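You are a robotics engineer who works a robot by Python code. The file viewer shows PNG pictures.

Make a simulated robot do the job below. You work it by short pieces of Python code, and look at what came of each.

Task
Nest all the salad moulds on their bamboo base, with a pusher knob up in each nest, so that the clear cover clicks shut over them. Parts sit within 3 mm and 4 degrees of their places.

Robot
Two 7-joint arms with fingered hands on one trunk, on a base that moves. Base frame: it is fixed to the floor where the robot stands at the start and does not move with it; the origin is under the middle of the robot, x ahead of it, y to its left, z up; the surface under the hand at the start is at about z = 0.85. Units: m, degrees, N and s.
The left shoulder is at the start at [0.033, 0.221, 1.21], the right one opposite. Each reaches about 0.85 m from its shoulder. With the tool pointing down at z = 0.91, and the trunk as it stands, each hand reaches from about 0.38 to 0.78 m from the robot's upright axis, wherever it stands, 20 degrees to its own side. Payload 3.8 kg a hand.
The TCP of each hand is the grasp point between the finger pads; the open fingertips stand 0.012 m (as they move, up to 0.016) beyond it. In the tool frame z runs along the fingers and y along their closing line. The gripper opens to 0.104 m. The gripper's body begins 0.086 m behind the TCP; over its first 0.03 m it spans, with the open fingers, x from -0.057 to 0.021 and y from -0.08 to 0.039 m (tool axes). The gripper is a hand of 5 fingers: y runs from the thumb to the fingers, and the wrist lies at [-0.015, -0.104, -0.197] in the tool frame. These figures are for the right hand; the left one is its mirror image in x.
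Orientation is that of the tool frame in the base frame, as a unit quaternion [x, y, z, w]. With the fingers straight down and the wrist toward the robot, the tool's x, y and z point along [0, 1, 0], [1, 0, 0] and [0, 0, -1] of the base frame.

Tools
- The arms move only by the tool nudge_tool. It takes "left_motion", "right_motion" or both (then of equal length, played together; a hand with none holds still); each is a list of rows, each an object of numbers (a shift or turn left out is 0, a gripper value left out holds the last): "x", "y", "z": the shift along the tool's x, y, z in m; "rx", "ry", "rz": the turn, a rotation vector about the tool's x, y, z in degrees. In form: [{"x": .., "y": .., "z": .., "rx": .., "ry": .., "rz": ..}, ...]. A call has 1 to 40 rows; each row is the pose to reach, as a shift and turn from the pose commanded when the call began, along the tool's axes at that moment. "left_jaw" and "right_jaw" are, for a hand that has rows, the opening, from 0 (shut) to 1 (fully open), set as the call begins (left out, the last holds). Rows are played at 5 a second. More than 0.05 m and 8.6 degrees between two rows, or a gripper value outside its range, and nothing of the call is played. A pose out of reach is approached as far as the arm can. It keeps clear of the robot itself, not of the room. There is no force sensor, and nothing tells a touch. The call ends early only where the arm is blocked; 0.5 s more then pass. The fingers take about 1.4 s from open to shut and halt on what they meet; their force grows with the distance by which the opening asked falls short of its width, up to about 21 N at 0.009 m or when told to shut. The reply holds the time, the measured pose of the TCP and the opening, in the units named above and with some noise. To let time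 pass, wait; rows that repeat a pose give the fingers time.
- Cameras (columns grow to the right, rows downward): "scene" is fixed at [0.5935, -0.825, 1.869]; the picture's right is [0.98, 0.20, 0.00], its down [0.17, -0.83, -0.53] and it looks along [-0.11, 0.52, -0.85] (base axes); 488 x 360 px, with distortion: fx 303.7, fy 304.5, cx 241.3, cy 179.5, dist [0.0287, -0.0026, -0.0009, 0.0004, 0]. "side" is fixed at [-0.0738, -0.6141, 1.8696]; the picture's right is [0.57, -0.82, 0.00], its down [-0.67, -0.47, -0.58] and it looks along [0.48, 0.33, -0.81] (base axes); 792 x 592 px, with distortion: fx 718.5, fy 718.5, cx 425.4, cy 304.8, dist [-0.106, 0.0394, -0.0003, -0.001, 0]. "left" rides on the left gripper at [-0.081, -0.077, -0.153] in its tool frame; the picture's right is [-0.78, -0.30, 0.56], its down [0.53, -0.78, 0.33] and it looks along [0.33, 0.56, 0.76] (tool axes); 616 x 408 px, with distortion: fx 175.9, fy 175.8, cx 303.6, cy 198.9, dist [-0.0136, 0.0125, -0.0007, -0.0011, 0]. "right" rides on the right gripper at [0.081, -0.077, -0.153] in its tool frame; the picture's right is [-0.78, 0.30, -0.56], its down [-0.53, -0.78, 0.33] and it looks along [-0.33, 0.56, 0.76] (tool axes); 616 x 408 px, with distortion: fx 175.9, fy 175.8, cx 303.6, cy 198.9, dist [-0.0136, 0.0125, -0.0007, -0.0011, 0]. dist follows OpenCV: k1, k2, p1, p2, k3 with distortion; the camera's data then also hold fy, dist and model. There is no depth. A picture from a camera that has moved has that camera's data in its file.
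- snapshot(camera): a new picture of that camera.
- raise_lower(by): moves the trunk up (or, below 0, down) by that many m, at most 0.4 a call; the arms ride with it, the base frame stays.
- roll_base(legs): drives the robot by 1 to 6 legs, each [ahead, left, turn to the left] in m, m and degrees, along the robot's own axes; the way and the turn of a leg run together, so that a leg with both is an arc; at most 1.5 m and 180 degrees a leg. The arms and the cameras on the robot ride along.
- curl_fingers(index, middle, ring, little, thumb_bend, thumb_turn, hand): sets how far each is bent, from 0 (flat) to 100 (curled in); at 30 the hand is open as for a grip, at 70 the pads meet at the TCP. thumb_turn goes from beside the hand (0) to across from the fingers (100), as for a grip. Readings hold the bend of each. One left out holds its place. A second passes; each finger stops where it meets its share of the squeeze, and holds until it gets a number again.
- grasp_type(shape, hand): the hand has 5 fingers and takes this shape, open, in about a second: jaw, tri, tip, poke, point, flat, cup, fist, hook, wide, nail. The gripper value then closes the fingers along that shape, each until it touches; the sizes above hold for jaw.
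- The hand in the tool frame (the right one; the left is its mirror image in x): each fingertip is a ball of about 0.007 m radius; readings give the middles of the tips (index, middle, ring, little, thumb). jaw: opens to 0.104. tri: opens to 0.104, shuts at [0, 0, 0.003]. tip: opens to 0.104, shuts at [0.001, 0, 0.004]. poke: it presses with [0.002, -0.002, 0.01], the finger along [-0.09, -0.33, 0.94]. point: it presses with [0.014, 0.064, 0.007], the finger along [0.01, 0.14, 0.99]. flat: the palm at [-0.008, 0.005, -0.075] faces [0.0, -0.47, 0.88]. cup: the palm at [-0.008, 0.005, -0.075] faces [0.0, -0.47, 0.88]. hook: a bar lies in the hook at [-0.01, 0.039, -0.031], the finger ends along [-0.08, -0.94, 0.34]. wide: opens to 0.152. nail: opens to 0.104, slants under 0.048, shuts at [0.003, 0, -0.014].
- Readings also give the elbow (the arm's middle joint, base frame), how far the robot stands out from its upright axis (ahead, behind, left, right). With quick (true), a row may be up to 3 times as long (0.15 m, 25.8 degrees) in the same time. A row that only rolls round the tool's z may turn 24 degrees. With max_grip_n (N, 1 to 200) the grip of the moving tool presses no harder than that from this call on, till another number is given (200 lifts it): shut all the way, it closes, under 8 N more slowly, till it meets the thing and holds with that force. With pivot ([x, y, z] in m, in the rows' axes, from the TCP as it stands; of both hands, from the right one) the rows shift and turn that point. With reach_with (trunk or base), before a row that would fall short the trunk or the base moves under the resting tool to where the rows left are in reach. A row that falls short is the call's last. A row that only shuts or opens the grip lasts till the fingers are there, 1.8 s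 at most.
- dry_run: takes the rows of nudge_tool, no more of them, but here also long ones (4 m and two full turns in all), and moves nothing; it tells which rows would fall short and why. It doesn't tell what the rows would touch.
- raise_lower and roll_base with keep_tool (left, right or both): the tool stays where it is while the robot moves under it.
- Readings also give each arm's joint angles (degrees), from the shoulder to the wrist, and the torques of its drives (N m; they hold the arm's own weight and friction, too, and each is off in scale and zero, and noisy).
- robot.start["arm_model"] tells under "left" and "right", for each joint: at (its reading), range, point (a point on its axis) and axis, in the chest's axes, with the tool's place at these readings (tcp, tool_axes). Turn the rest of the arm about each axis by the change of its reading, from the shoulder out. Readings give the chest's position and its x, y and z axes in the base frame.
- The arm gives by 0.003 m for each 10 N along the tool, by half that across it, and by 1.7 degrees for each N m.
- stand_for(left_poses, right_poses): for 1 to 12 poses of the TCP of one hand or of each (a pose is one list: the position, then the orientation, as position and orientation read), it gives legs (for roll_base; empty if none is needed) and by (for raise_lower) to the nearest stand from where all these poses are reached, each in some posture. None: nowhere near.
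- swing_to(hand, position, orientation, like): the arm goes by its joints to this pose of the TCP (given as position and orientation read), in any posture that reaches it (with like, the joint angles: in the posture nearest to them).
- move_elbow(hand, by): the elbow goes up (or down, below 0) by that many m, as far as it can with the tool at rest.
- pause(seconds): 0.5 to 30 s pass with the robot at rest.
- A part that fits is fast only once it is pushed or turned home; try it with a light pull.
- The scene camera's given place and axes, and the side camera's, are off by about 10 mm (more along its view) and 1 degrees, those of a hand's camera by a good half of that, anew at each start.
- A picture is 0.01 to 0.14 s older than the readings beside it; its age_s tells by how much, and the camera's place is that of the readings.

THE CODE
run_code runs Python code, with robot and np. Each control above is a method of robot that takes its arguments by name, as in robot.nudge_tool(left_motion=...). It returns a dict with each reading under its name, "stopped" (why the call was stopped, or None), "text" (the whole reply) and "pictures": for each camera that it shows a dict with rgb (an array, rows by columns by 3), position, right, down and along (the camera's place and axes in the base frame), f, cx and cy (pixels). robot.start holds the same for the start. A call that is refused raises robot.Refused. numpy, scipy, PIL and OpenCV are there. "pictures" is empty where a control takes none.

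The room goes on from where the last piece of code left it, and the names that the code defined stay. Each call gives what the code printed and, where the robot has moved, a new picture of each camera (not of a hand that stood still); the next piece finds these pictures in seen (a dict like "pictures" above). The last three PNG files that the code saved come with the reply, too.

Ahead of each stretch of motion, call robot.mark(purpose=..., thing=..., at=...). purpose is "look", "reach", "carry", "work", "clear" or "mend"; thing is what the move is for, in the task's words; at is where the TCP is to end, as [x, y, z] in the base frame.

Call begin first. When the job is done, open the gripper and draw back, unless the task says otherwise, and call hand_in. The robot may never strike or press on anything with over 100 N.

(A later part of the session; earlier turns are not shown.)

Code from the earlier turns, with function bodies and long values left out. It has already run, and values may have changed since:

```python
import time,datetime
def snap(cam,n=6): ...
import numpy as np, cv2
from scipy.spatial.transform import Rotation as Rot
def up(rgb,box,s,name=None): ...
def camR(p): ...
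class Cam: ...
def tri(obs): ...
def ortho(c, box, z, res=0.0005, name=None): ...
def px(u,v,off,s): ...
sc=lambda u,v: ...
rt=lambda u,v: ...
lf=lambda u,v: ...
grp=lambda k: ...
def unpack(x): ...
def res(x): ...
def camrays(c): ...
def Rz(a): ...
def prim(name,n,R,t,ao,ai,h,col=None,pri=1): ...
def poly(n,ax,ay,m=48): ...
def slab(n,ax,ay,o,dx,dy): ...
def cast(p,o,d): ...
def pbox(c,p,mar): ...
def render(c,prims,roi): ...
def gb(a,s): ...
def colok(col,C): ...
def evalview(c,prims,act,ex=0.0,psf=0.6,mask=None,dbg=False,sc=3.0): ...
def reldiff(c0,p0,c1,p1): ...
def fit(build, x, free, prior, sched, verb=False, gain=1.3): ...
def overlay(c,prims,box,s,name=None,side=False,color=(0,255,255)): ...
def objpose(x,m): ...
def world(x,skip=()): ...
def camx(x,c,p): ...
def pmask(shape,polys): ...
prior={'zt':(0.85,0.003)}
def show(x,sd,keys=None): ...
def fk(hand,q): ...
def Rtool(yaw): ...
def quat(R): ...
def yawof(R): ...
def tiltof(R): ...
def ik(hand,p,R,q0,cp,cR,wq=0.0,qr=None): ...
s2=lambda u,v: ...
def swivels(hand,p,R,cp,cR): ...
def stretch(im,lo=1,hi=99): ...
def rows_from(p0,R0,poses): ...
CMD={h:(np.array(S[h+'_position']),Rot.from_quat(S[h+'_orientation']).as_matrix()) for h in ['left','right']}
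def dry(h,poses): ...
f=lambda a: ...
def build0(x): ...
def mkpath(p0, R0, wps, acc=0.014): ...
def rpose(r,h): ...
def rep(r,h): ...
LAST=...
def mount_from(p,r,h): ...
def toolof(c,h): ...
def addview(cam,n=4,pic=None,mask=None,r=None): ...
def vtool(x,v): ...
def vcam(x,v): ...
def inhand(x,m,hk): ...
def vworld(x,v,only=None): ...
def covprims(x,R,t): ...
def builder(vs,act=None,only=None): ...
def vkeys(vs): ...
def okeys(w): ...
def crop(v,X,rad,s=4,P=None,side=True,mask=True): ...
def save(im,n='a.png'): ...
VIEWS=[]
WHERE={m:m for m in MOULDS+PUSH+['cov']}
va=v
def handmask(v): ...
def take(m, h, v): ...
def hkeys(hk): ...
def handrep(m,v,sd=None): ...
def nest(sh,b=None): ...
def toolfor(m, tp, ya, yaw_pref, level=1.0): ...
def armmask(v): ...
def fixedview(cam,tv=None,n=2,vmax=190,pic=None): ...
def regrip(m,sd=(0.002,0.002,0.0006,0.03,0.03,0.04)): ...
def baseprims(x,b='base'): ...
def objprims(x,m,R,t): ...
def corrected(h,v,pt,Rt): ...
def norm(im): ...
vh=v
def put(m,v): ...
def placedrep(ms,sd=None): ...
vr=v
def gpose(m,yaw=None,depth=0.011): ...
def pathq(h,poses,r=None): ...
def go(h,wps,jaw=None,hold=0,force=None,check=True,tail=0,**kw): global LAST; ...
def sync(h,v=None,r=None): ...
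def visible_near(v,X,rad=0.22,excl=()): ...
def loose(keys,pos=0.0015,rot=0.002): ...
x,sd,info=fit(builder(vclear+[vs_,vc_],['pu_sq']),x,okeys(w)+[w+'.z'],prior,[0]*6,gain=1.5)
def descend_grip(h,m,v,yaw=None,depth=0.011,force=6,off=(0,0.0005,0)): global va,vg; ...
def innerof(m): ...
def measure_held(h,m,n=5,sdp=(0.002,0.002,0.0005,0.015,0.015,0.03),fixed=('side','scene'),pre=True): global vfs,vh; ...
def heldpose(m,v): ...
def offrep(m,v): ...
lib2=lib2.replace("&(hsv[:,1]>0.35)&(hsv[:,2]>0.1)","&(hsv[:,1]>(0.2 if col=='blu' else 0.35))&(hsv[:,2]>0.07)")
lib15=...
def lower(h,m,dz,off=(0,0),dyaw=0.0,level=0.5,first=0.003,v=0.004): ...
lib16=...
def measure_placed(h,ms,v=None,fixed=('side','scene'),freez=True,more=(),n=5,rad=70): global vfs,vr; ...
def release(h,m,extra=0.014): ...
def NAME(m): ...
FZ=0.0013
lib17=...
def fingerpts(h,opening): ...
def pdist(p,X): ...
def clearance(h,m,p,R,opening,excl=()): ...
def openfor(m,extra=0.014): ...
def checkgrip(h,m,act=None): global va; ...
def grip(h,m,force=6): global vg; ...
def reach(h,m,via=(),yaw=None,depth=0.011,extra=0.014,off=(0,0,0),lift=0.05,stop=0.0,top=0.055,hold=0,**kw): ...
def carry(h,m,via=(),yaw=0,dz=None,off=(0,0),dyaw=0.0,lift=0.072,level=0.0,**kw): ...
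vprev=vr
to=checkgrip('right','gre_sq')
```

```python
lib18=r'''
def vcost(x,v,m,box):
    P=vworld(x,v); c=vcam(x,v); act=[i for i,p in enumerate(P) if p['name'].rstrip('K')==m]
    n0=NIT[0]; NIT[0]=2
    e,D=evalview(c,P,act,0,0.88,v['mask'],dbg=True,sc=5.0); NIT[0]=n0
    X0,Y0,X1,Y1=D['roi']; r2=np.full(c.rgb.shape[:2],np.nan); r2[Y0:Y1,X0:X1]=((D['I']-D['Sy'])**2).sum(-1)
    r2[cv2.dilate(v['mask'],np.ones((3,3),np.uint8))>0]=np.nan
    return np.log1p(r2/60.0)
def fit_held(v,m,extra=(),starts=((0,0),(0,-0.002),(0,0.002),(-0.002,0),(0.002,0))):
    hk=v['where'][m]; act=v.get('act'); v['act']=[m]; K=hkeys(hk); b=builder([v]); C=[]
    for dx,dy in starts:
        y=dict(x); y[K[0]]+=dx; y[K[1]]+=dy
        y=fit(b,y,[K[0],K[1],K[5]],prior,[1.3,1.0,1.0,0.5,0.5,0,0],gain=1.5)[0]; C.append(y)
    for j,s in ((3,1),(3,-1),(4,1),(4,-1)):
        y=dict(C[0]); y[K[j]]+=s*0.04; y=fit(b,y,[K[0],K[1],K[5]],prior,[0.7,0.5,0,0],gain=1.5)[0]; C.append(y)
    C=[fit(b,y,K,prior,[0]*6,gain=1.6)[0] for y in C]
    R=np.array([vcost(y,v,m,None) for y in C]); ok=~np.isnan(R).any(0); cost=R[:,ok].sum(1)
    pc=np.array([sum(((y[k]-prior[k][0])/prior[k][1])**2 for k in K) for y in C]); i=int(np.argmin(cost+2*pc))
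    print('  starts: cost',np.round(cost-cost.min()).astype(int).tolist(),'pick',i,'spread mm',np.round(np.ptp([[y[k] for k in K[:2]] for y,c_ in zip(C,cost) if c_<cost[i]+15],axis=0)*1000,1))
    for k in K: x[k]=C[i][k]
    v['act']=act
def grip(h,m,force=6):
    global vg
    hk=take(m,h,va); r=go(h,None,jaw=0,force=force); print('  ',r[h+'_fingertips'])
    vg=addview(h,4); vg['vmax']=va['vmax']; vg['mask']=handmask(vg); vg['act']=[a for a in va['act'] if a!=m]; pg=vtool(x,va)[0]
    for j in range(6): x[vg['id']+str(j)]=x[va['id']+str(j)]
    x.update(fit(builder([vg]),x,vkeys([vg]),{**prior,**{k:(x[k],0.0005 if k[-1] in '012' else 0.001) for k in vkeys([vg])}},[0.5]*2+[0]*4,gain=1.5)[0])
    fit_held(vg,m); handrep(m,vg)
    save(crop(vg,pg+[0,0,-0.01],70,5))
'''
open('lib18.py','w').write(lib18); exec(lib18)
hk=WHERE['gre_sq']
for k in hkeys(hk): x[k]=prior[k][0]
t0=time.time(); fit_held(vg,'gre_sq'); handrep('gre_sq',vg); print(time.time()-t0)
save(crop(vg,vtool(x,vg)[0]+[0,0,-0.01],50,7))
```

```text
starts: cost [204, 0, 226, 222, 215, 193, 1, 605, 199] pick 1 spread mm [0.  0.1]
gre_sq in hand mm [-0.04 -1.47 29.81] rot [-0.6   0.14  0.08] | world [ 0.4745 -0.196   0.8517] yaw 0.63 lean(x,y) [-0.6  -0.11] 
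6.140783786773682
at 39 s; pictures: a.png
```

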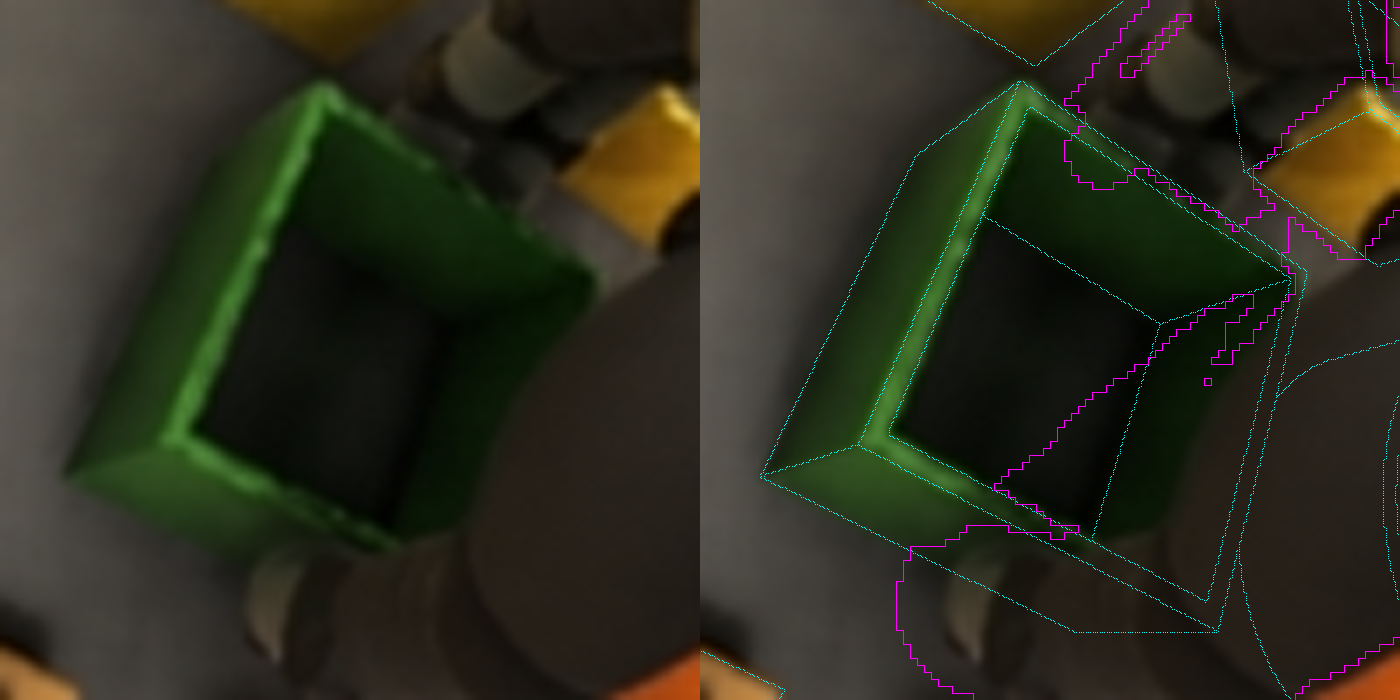

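```python
lib19=r'''
BASEP=['base','lip','rib_sq','rib_cir','rib_hex']
def measure_held(h,m,n=5,sdp=(0.002,0.002,0.0006,0.02,0.02,0.03),fixed=('side','scene'),multi=True):
    global vh,vfs
    hk=regrip(m,sdp); vh=addview(h,n); vm=80 if m.startswith('pu') else 190; vh['vmax']=vm; vh['mask']=handmask(vh)
    N,na=nest(m.split('_')[1]); act=BASEP+visible_near(vh,N,0.26); vh['act']=act
    pr={**prior,**loose(vkeys([vh]))}
    x.update(fit(builder([vh]),x,vkeys([vh]),pr,[1.2]*3+[0.6]*2+[0]*3,gain=1.5)[0])
    if multi: fit_held(vh,m)
    vh['act']=act+[m]; vfs=[]
    for c in fixed:
        w=fixedview(c,vh,vmax=vm); w['act']=[m]; vfs.append(w)
    y,sd,info=fit(builder([vh]),x,vkeys([vh])+hkeys(hk),pr,[0]*5,gain=1.5); x.update(y); print('hand only:',end=''); offrep(m,vh)
    y,sd,info=fit(builder([vh]+vfs),x,vkeys([vh])+hkeys(hk),pr,[0]*6,gain=1.5); x.update(y); handrep(m,vh,sd); offrep(m,vh)
    print('  view shift',np.round([x[k]*(1000 if k[-1] in '012' else 57.3) for k in vkeys([vh])],2),[i.get(m) for i in info]); sync(h,vh)
    p,Rt=vtool(x,vh); X=p+Rt@[0,0,0.02]
    save(np.vstack([crop(vh,X,70,5),crop(vfs[0],X,*({'side':(50,7),'scene':(25,14)}[vfs[0]['cam']]))]))
def aim(m,k=0.5):
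    i=innerof(m)
    if not i: return (0,0),0.0
    w=WHERE[i[-1]]; N,na=nest(m.split('_')[1])
    return (k*(x[w+'.x']-N[0]),k*(x[w+'.y']-N[1])),(0.0 if 'cir' in m else k*np.degrees(x[w+'.a']-na))
'''
open('lib19.py','w').write(lib19); exec(lib19)
FZ=0.0014
o,dy=aim('gre_sq',0.6); carry('right','gre_sq',off=o,dyaw=dy); measure_held('right','gre_sq')
```

```text
to [0.3575 0.003  0.9423] -0.31
t=41.5 right stopped=None p=[0.356  0.0005 0.941 ] yaw=0.00 tilt=[0. 0.] err_mm=[-1.5 -2.5 -1.3] err_deg=[-0.    0.    0.31] w=0.0554 q=[36, 19, -60, 132, 5, -112, 63] elbow=[0.1944, -0.2947, 0.9746]
  starts: cost [3, 3, 1, 374, 1, 1, 115, 378, 0] pick 8 spread mm [0.  0.1]
hand only:  bottom off nest mm [-0.04 -0.88 44.44] yaw 0.03 lean [-0.24  0.1 ]
gre_sq in hand mm [ 0.13 -0.95 29.85] rot [-0.45  0.34  0.54] | world [0.3559 0.002  0.9126] yaw -0.59 lean(x,y) [-0.28 -0.02] sd [0.53 0.59 0.34 0.76 0.64 0.59]
  bottom off nest mm [ 0.02 -0.78 44.39] yaw 0.12 lean [-0.28 -0.02]
  view shift [ 0.33  0.61  0.47  0.04  0.1  -0.05] [(778, 5.8), (362, 4.7), (166, 9.8)]
  sync: actual-cmd mm [-0.5 -0.9  0.1] deg [-0.04  0.05  0.21]
at 42 s; pictures: scene, right, side, a.png
```

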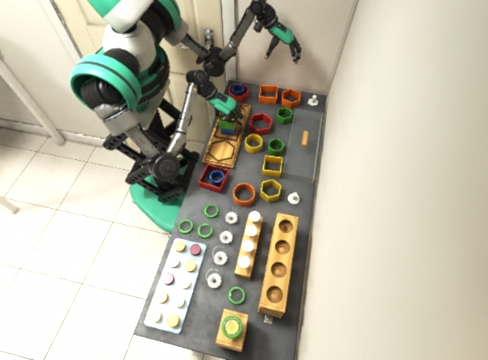

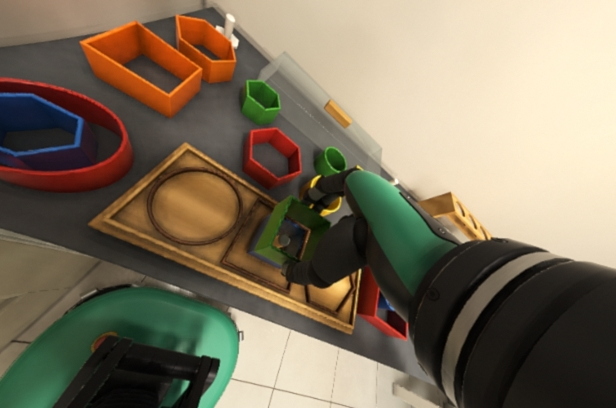

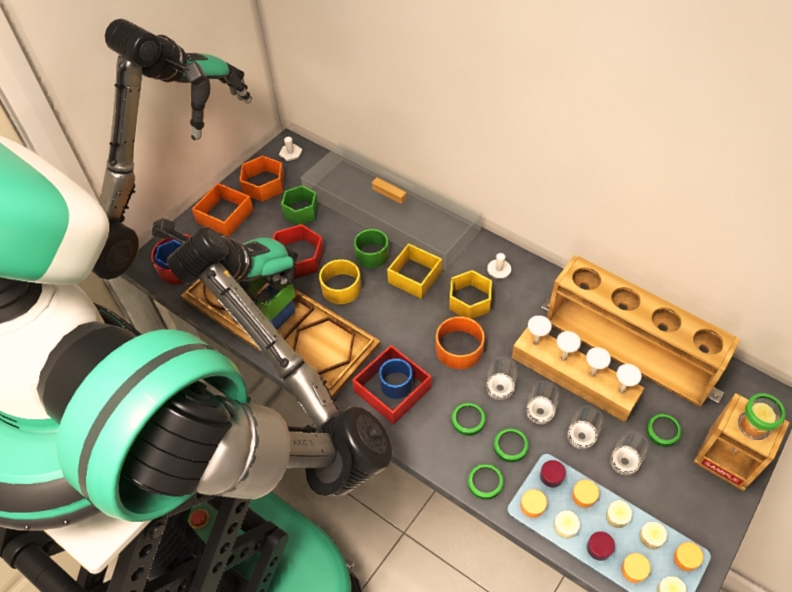

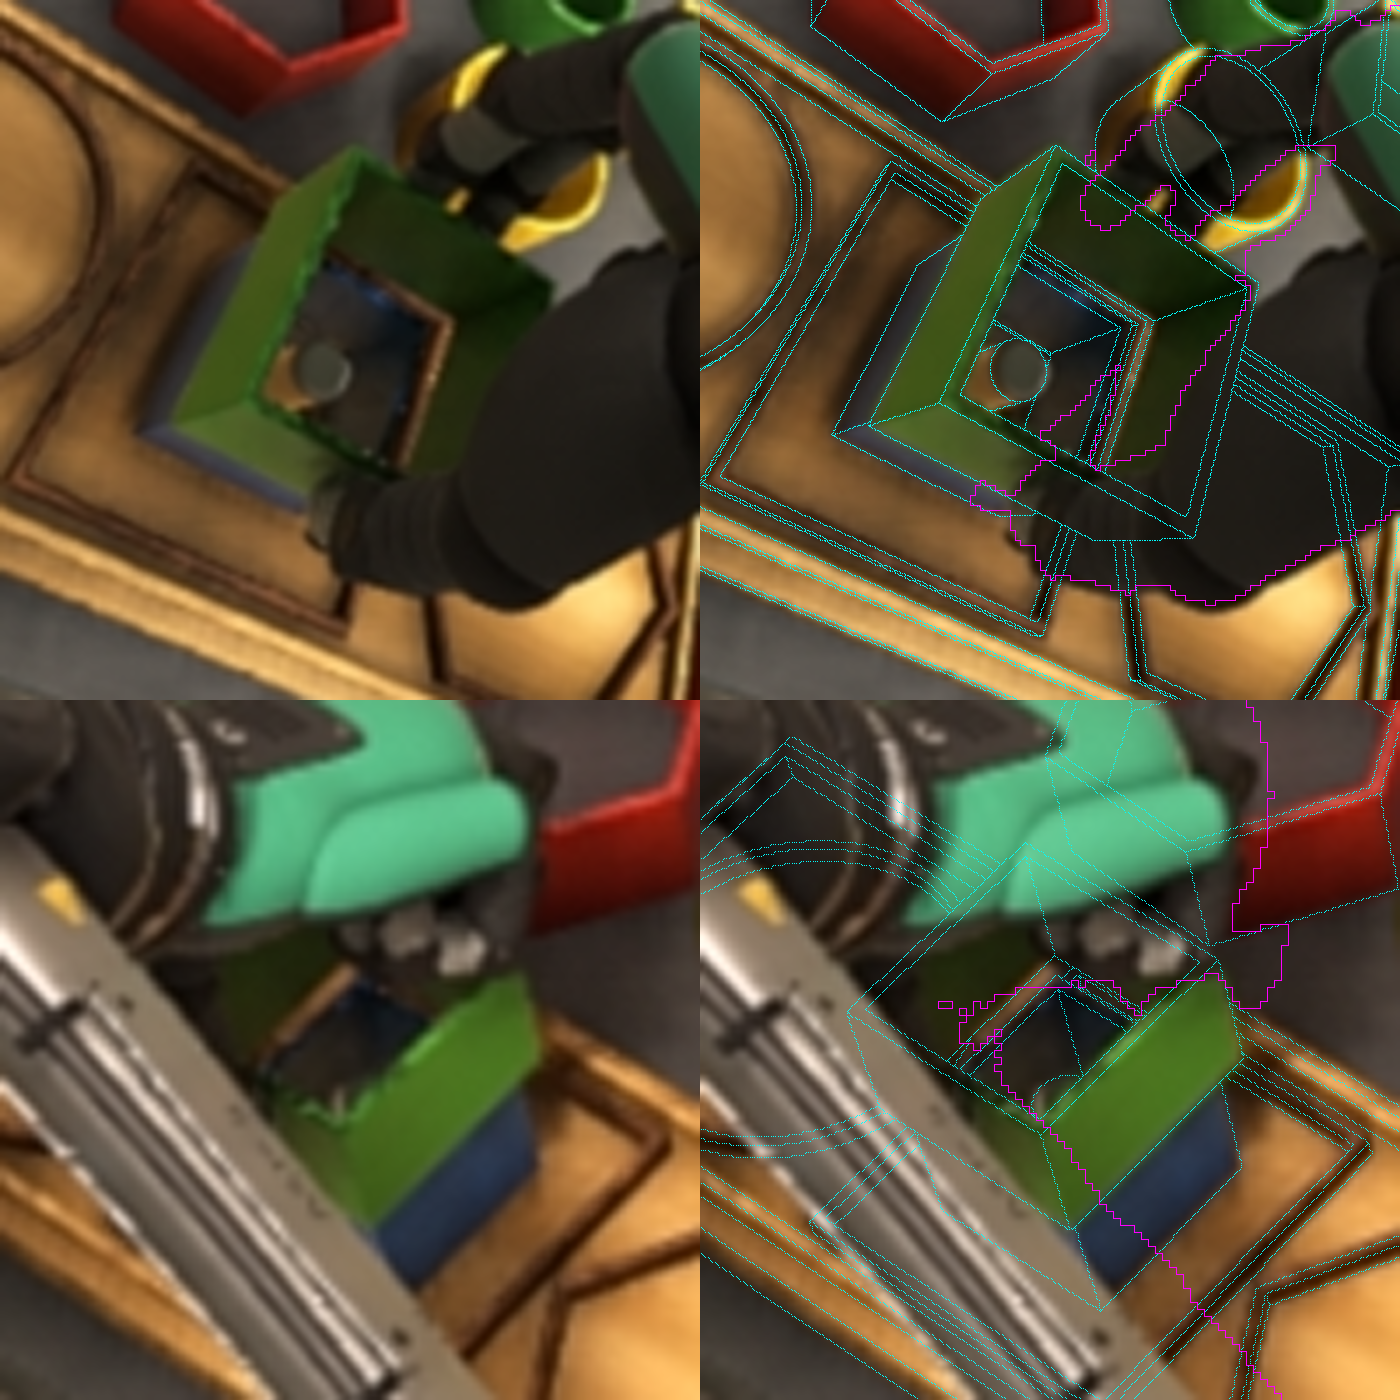

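```python
lower('right','gre_sq',0.030,off=o,dyaw=dy,v=0.005)
measure_held('right','gre_sq',sdp=(0.0007,0.0007,0.001,0.01,0.01,0.01),multi=False)
```

```text
move mm [  0.26   0.96 -14.4 ] deg [-0.01  0.14  0.24]
t=42.8 right stopped=None p=[0.3572 0.0032 0.9263] yaw=0.16 tilt=[0. 0.] err_mm=[-0.4 -0.6 -1.6] err_deg=[ 0.01 -0.14  0.22] w=0.0554 q=[36, 20, -61, 131, 5, -110, 65] elbow=[0.1885, -0.2993, 0.9755]
hand only:  bottom off nest mm [ 1.06  1.73 29.92] yaw 0.26 lean [-0.28 -0.13]
gre_sq in hand mm [ 0.03 -1.04 30.19] rot [-0.42  0.42  0.59] | world [0.3569 0.0045 0.8978] yaw -0.54 lean(x,y) [-0.21 -0.2 ] sd [0.37 0.4  0.4  0.46 0.43 0.42]
  bottom off nest mm [ 1.04  1.64 29.63] yaw 0.17 lean [-0.21 -0.2 ]
  view shift [-0.33  0.92  1.49 -0.04  0.08  0.07] [(778, 5.8), (320, 4.8), (165, 8.0)]
  sync: actual-cmd mm [0.3 0.5 0.1] deg [ 0.06 -0.04  0.08]
at 43 s; pictures: scene, right, side, a.png
```

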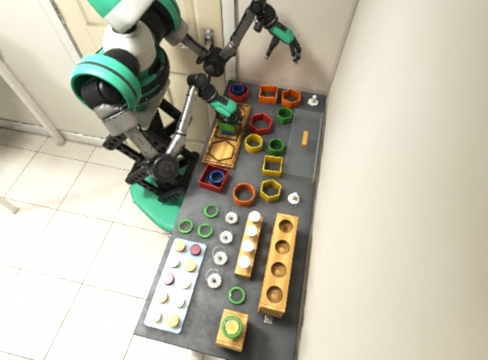

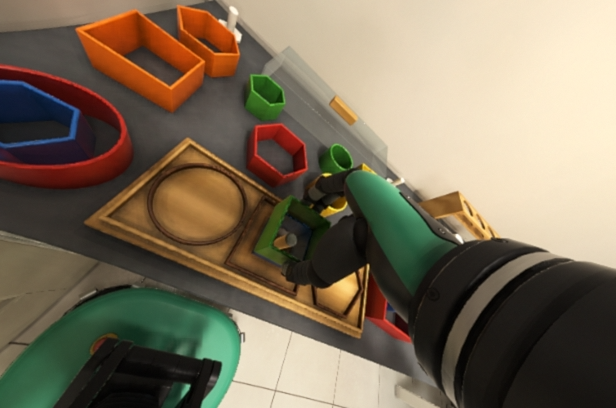

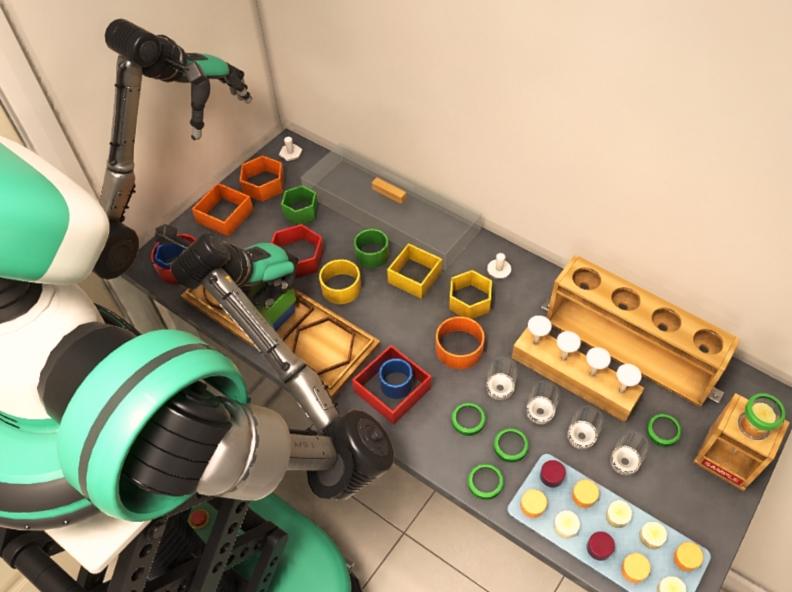

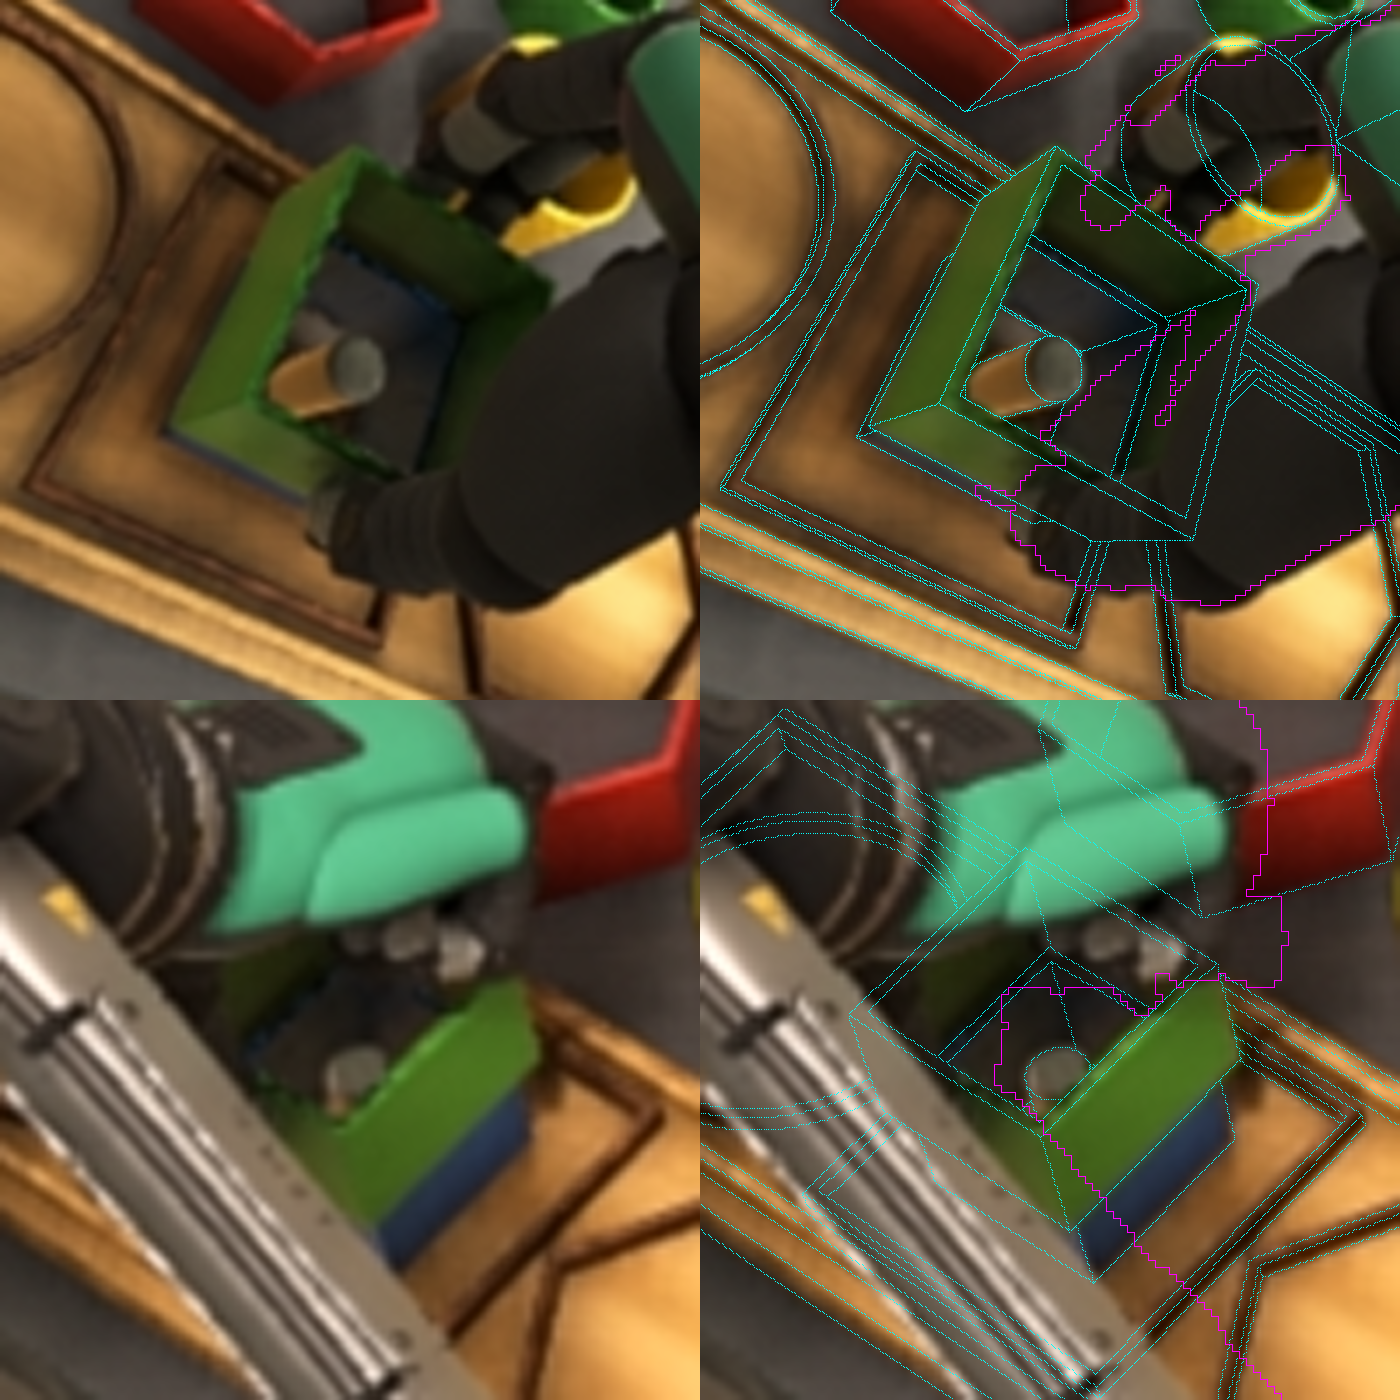

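```python
lower('right','gre_sq',0.0,off=o,dyaw=dy)
measure_held('right','gre_sq',sdp=(0.0007,0.0007,0.001,0.01,0.01,0.01),multi=False)
```

```text
move mm [ -0.77  -1.41 -29.63] deg [-0.1   0.11  0.18]
t=44.3 right stopped=None p=[0.3567 0.0017 0.8984] yaw=0.00 tilt=[0. 0.] err_mm=[-0.2 -0.8  0.1] err_deg=[ 0.11 -0.25 -0.13] w=0.0554 q=[33, 22, -63, 129, 2, -105, 66] elbow=[0.1768, -0.3087, 0.9703]
hand only:  bottom off nest mm [0.64 0.42 0.06] yaw 0.24 lean [-0.14 -0.17]
gre_sq in hand mm [ 0.08 -0.92 30.23] rot [-0.38  0.45  0.56] | world [0.3566 0.0033 0.8681] yaw -0.51 lean(x,y) [-0.16 -0.21] sd [0.43 0.49 0.59 0.49 0.47 0.44]
  bottom off nest mm [ 0.73  0.44 -0.15] yaw 0.21 lean [-0.16 -0.21]
  view shift [ 1.52  0.55  0.3   0.06  0.08 -0.05] [(587, 3.0), (251, 7.0), (41, 5.1)]
  sync: actual-cmd mm [ 0.6  0.6 -0.1] deg [ 0.14 -0.12 -0.09]
at 44 s; pictures: scene, right, side, a.png
```

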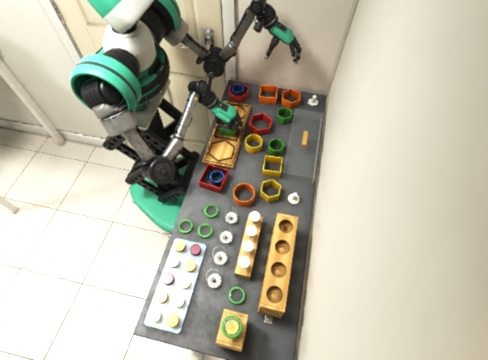

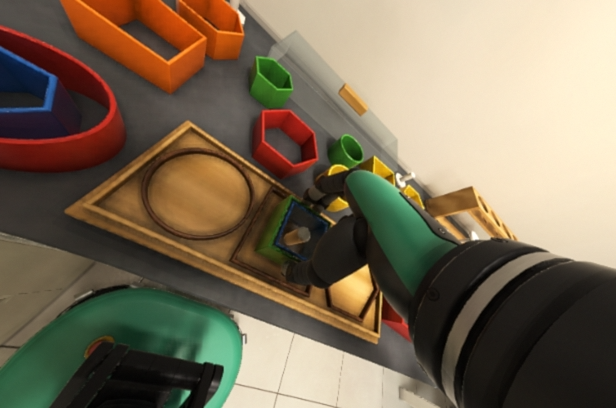

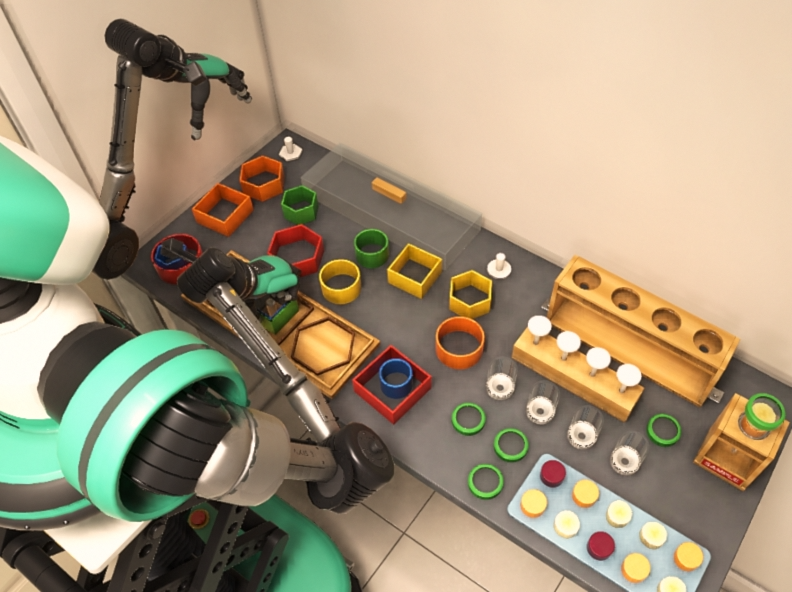

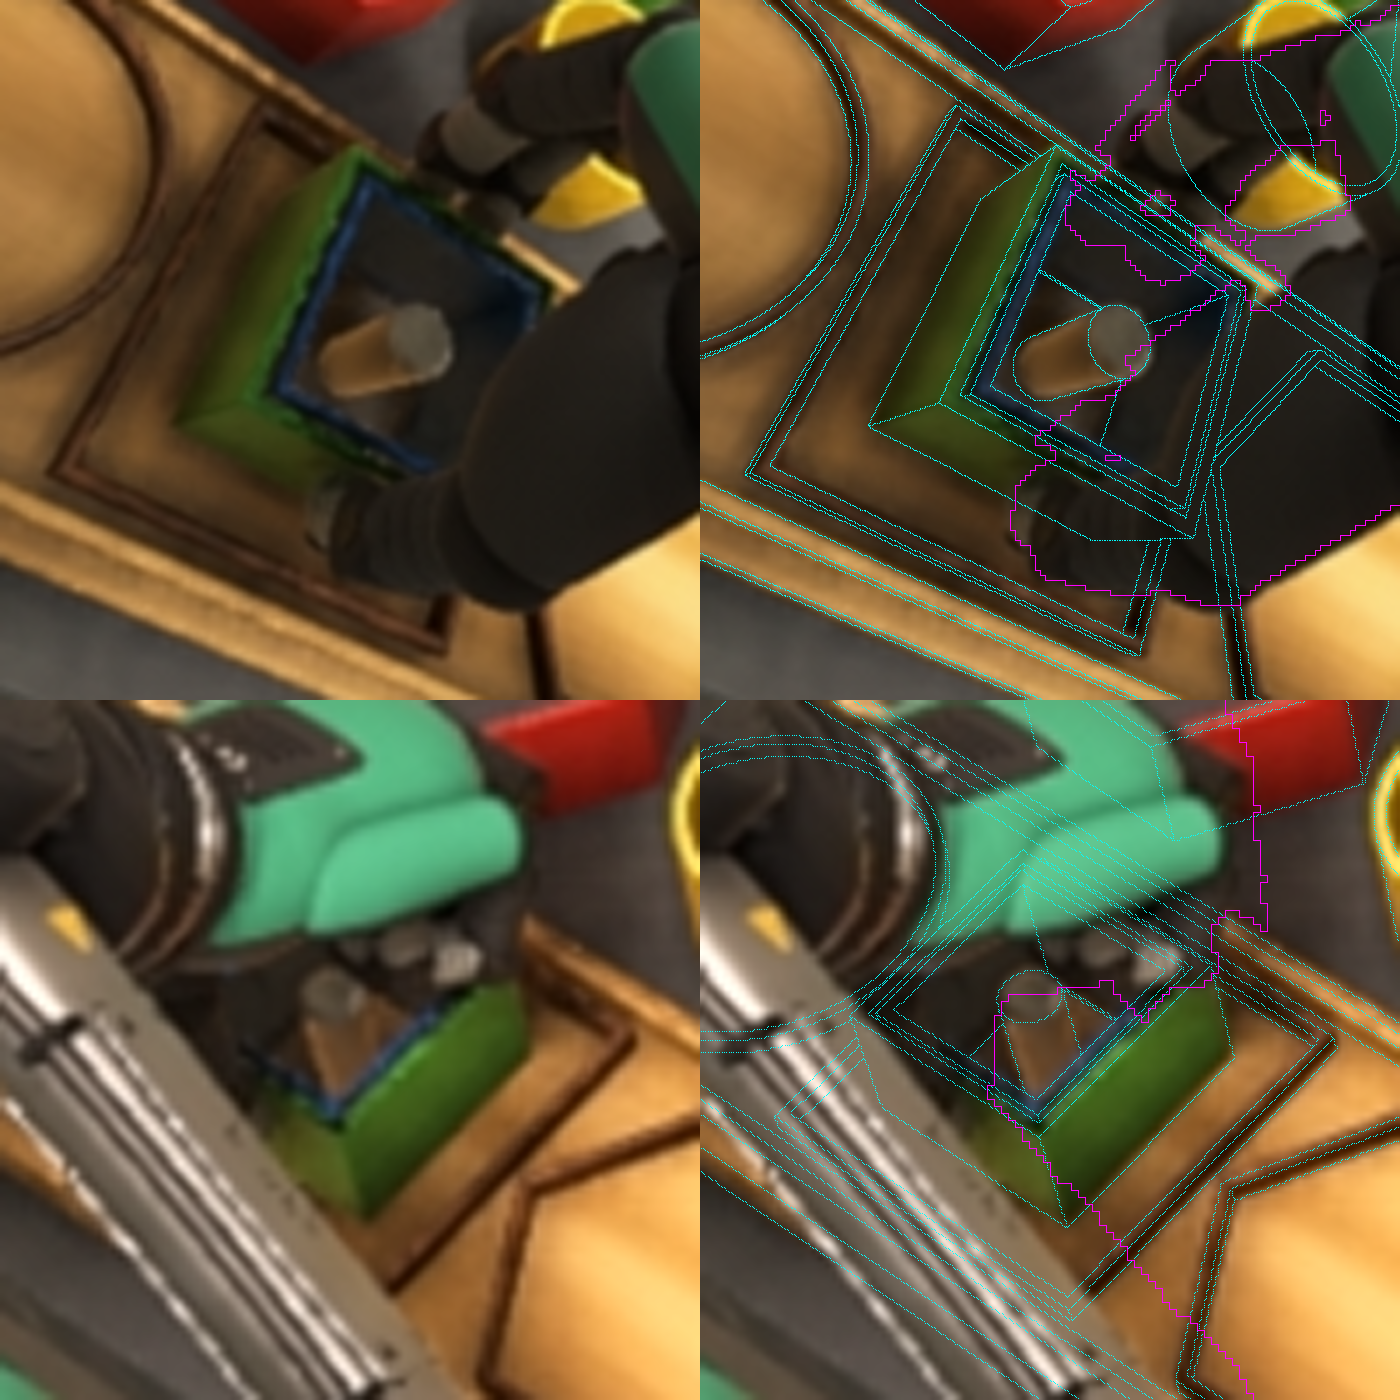

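```python
release('right','gre_sq'); measure_placed('right',['gre_sq']); sync('right',vr); vprev=vr
for yw in (93.65,-86.35):
    pg,Rg=gpose('yel_sq',yw); print(yw,clearance('right','yel_sq',pg,Rg,openfor('yel_sq',0.013)))
    p,R=CMD['right']; ps=mkpath(p,R,[(p+[0,0,0.05],R,0.022,0.02),(pg+[0,0,0.065],Rg,0.047,0.018),(pg,Rg,0.015,0)])
    print(len(ps),dry('right',ps)); print(np.round(pathq('right',ps)[[5,10,-1]],2))
ims=[ortho(vcam(x,VIEWS[i]),(0.52,0.77,-0.30,0.22),x['zt'],0.0005) for i in (7,vfs[0] and len(VIEWS)-2)]
save(np.vstack(ims))
```

```text
t=45.8 right stopped=None p=[0.3566 0.0018 0.8985] yaw=0.00 tilt=[0. 0.] err_mm=[-0.4 -0.8  0.2] err_deg=[ 0.1  -0.23 -0.12] w=0.0735 q=[33, 22, -63, 129, 2, -105, 66] elbow=[0.1768, -0.3087, 0.9703]
  gre_sq off mm (0.69, 0.32) z 1.46 yaw 0.29 sd [0.41 0.27 0.67]
   [[(664, 3.7)], [(235, 5.6)], [(55, 5.9)]]
  sync: actual-cmd mm [0.2 0.5 0.1] deg [ 0.19 -0.12 -0.08]
93.65 [(1.0, 'gre_cir'), (6.9, 'yel_hex'), (30.4, 'cover')]
20 every row is in reach
right fingertips at the last pose, as now bent (base frame): [[0.556, -0.099, 0.878], [0.574, -0.098, 0.878], [0.594, -0.147, 0.938], [0.605, -0.148, 0.945], [0.571, -0.188, 0.879]]
[[ 38.34  31.91 -48.14 128.69  27.81 -90.93  39.47   0.     0.19  -0.36   1.01]
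 [ 46.48  38.53 -41.05 105.54  65.87 -74.45 -13.54   0.     0.21  -0.39   1.05]
 [ 60.43  24.69 -44.59  56.86  84.45 -85.09 -75.95   0.     0.27  -0.32   1.07]]
-86.35 [(0.8, 'gre_cir'), (5.9, 'yel_hex'), (25.3, 'cover')]
19 every row is in reach
right fingertips at the last pose, as now bent (base frame): [[0.58, -0.185, 0.878], [0.562, -0.187, 0.878], [0.543, -0.137, 0.938], [0.532, -0.136, 0.945], [0.565, -0.096, 0.879]]
[[  63.03   26.71  -73.7   121.2    28.11 -113.9    97.23    0.      0.27   -0.33    1.07]
 [  80.17   24.5   -84.1    96.78   46.8  -113.99  123.16    0.      0.3    -0.32    1.14]
 [  79.43   13.94  -88.41   62.17   51.52 -107.63  133.13    0.      0.31   -0.26    1.14]]
at 46 s; pictures: scene, right, side, b.png, a.png
```

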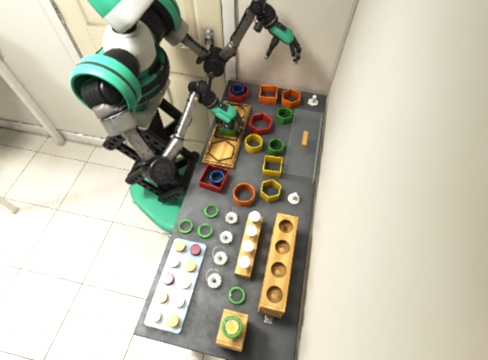

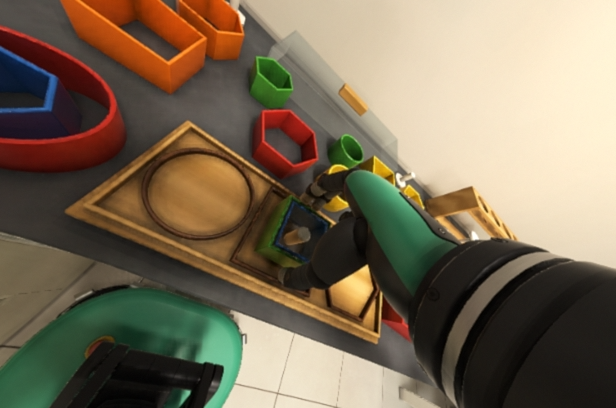

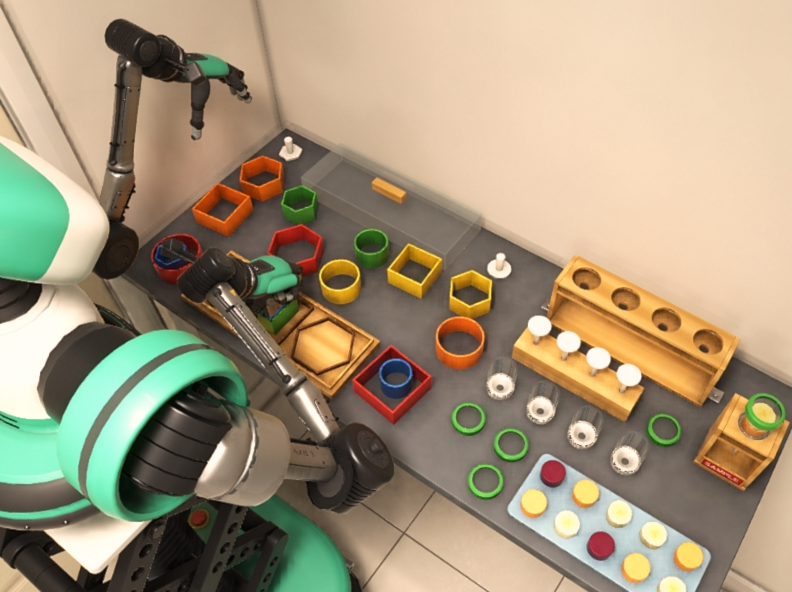

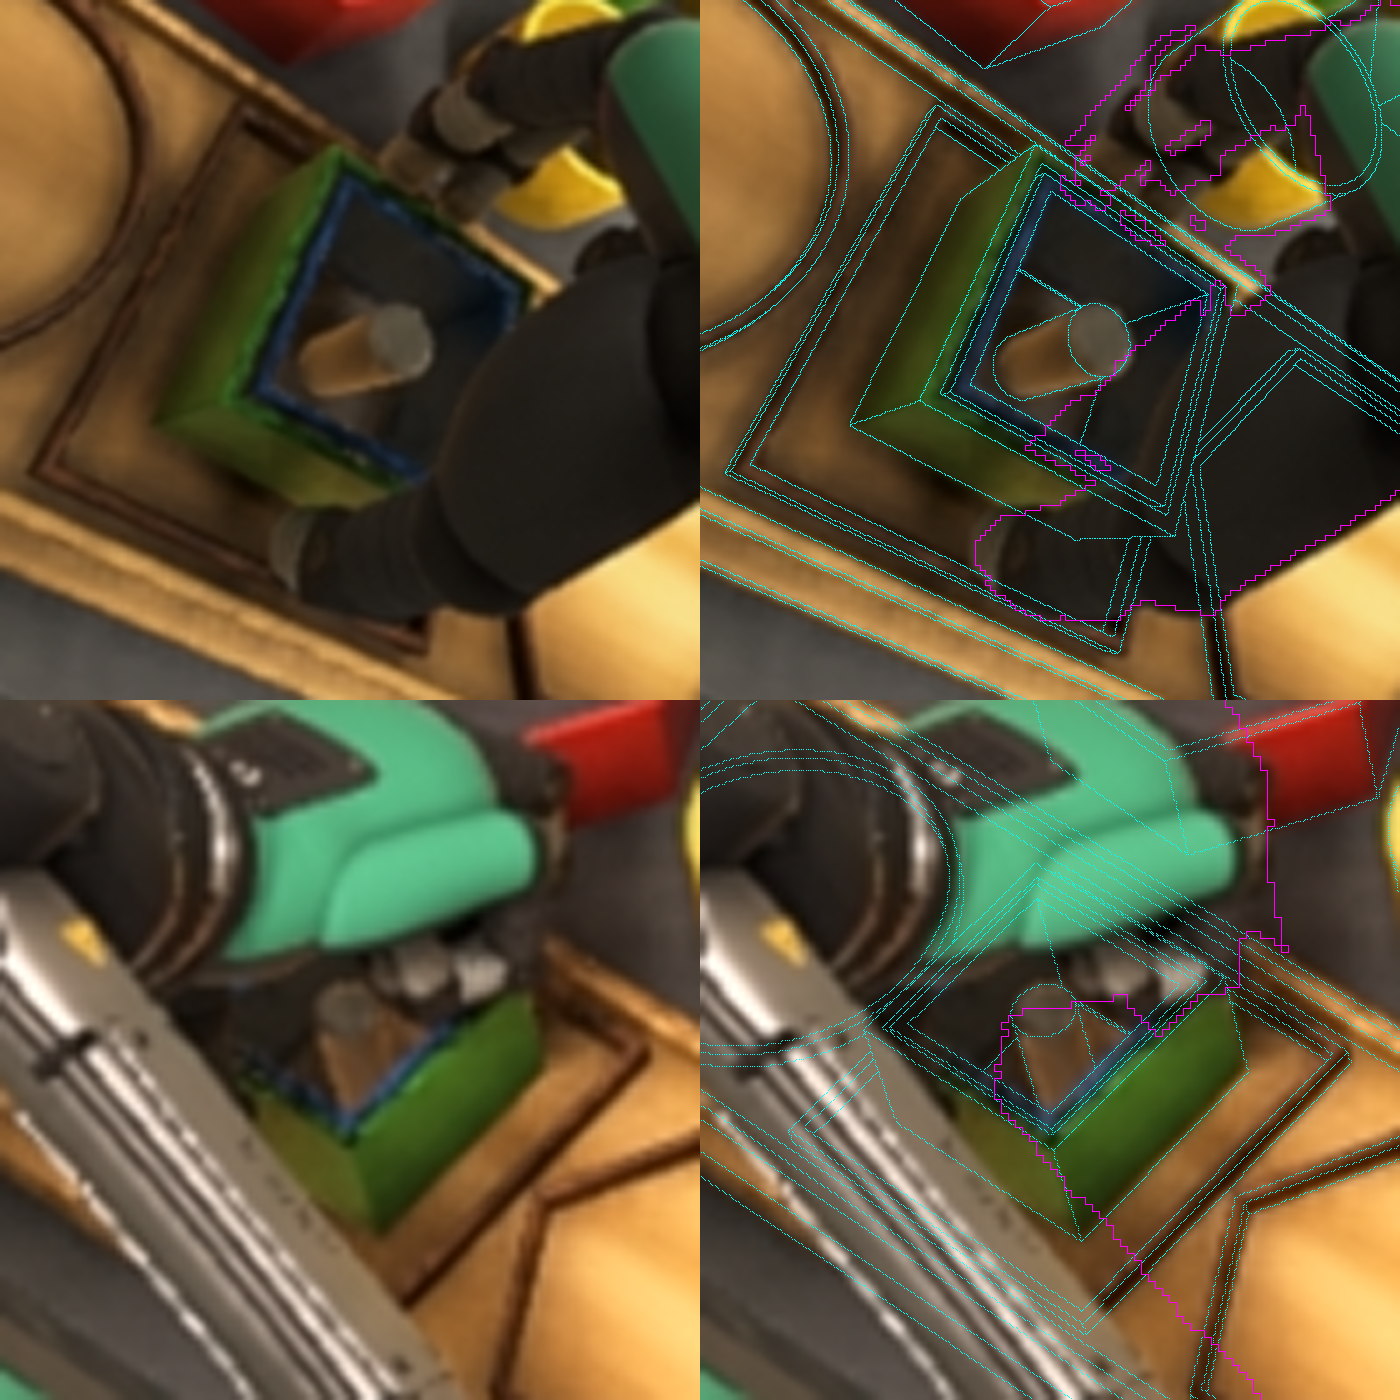

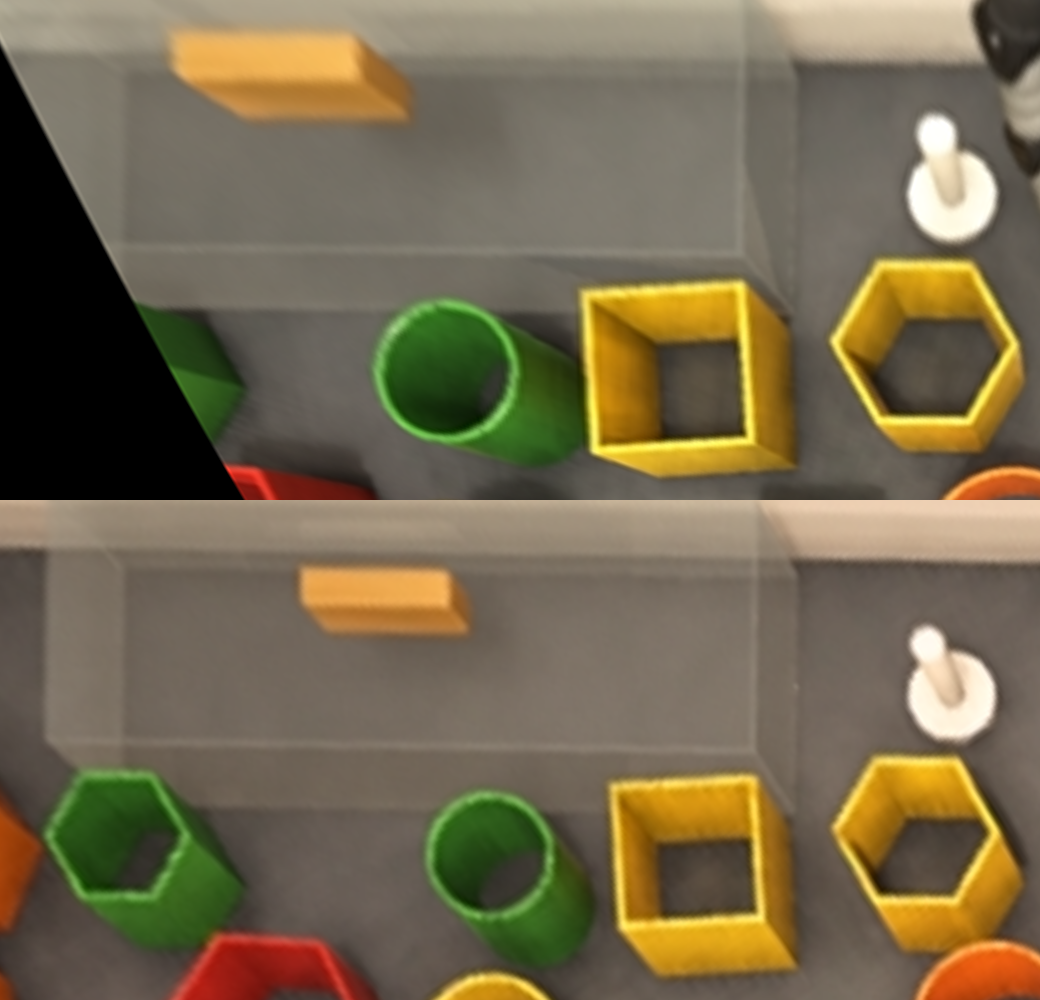

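```python
lib17=lib17.replace("(0.062,0.171)","(0.060,0.168)")
exec(lib17[lib17.index('def clearance'):lib17.index('def openfor')])
reach('right','yel_sq',yaw=93.65,depth=0.010,extra=0.011,off=(0,-0.0012,0),stop=0.028,top=0.062)
measure_placed(None,['gre_sq','blu_sq'],more=[vprev])
to=checkgrip('right','yel_sq'); print(LAST['right_fingertips'])
save(crop(va,vtool(x,va)[0]+[0,0,-0.03],80,5))
```

```text
clearance [(3.4, 'gre_cir'), (7.3, 'yel_hex'), (32.3, 'cover')]
t=49.8 right stopped=None p=[ 0.5708 -0.1433  0.9094] yaw=93.78 tilt=[ 0.   -0.11] err_mm=[ 1.7 -0.3 -2. ] err_deg=[ 0.   -0.11  0.13] w=0.0794 q=[61, 25, -42, 59, 84, -88, -74] elbow=[0.2737, -0.3292, 1.0777]
  gre_sq off mm (0.38, 0.46) z 1.88 yaw 0.12 sd [0.23 0.17 0.32]
  blu_sq off mm (0.29, -0.18) z 1.33 yaw 0.40 sd [0.23 0.18 0.33]
   [[(1028, 4.5), (895, 4.1)], [(79, 5.9), (224, 5.4)], [(657, 3.4), (645, 2.8)]]
  sync: actual-cmd mm [ 1.   0.2 -3. ] deg [-0.12 -0.44  0.21]
  view shift [-0.69  0.12 -1.94 -0.07 -0.36  0.19] obj shift [-0.54  2.21  0.27] (2386, 6.2)
  in tool mm [ 1.9  3.4 56.5]
[[0.0084, 0.0472, 0.0036], [-0.0087, 0.0475, 0.0041], [-0.0253, -0.0069, -0.0559], [-0.0357, -0.0071, -0.0619], [-0.0006, -0.0494, 0.0026]]
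at 50 s; pictures: scene, right, side, b.png, a.png
```

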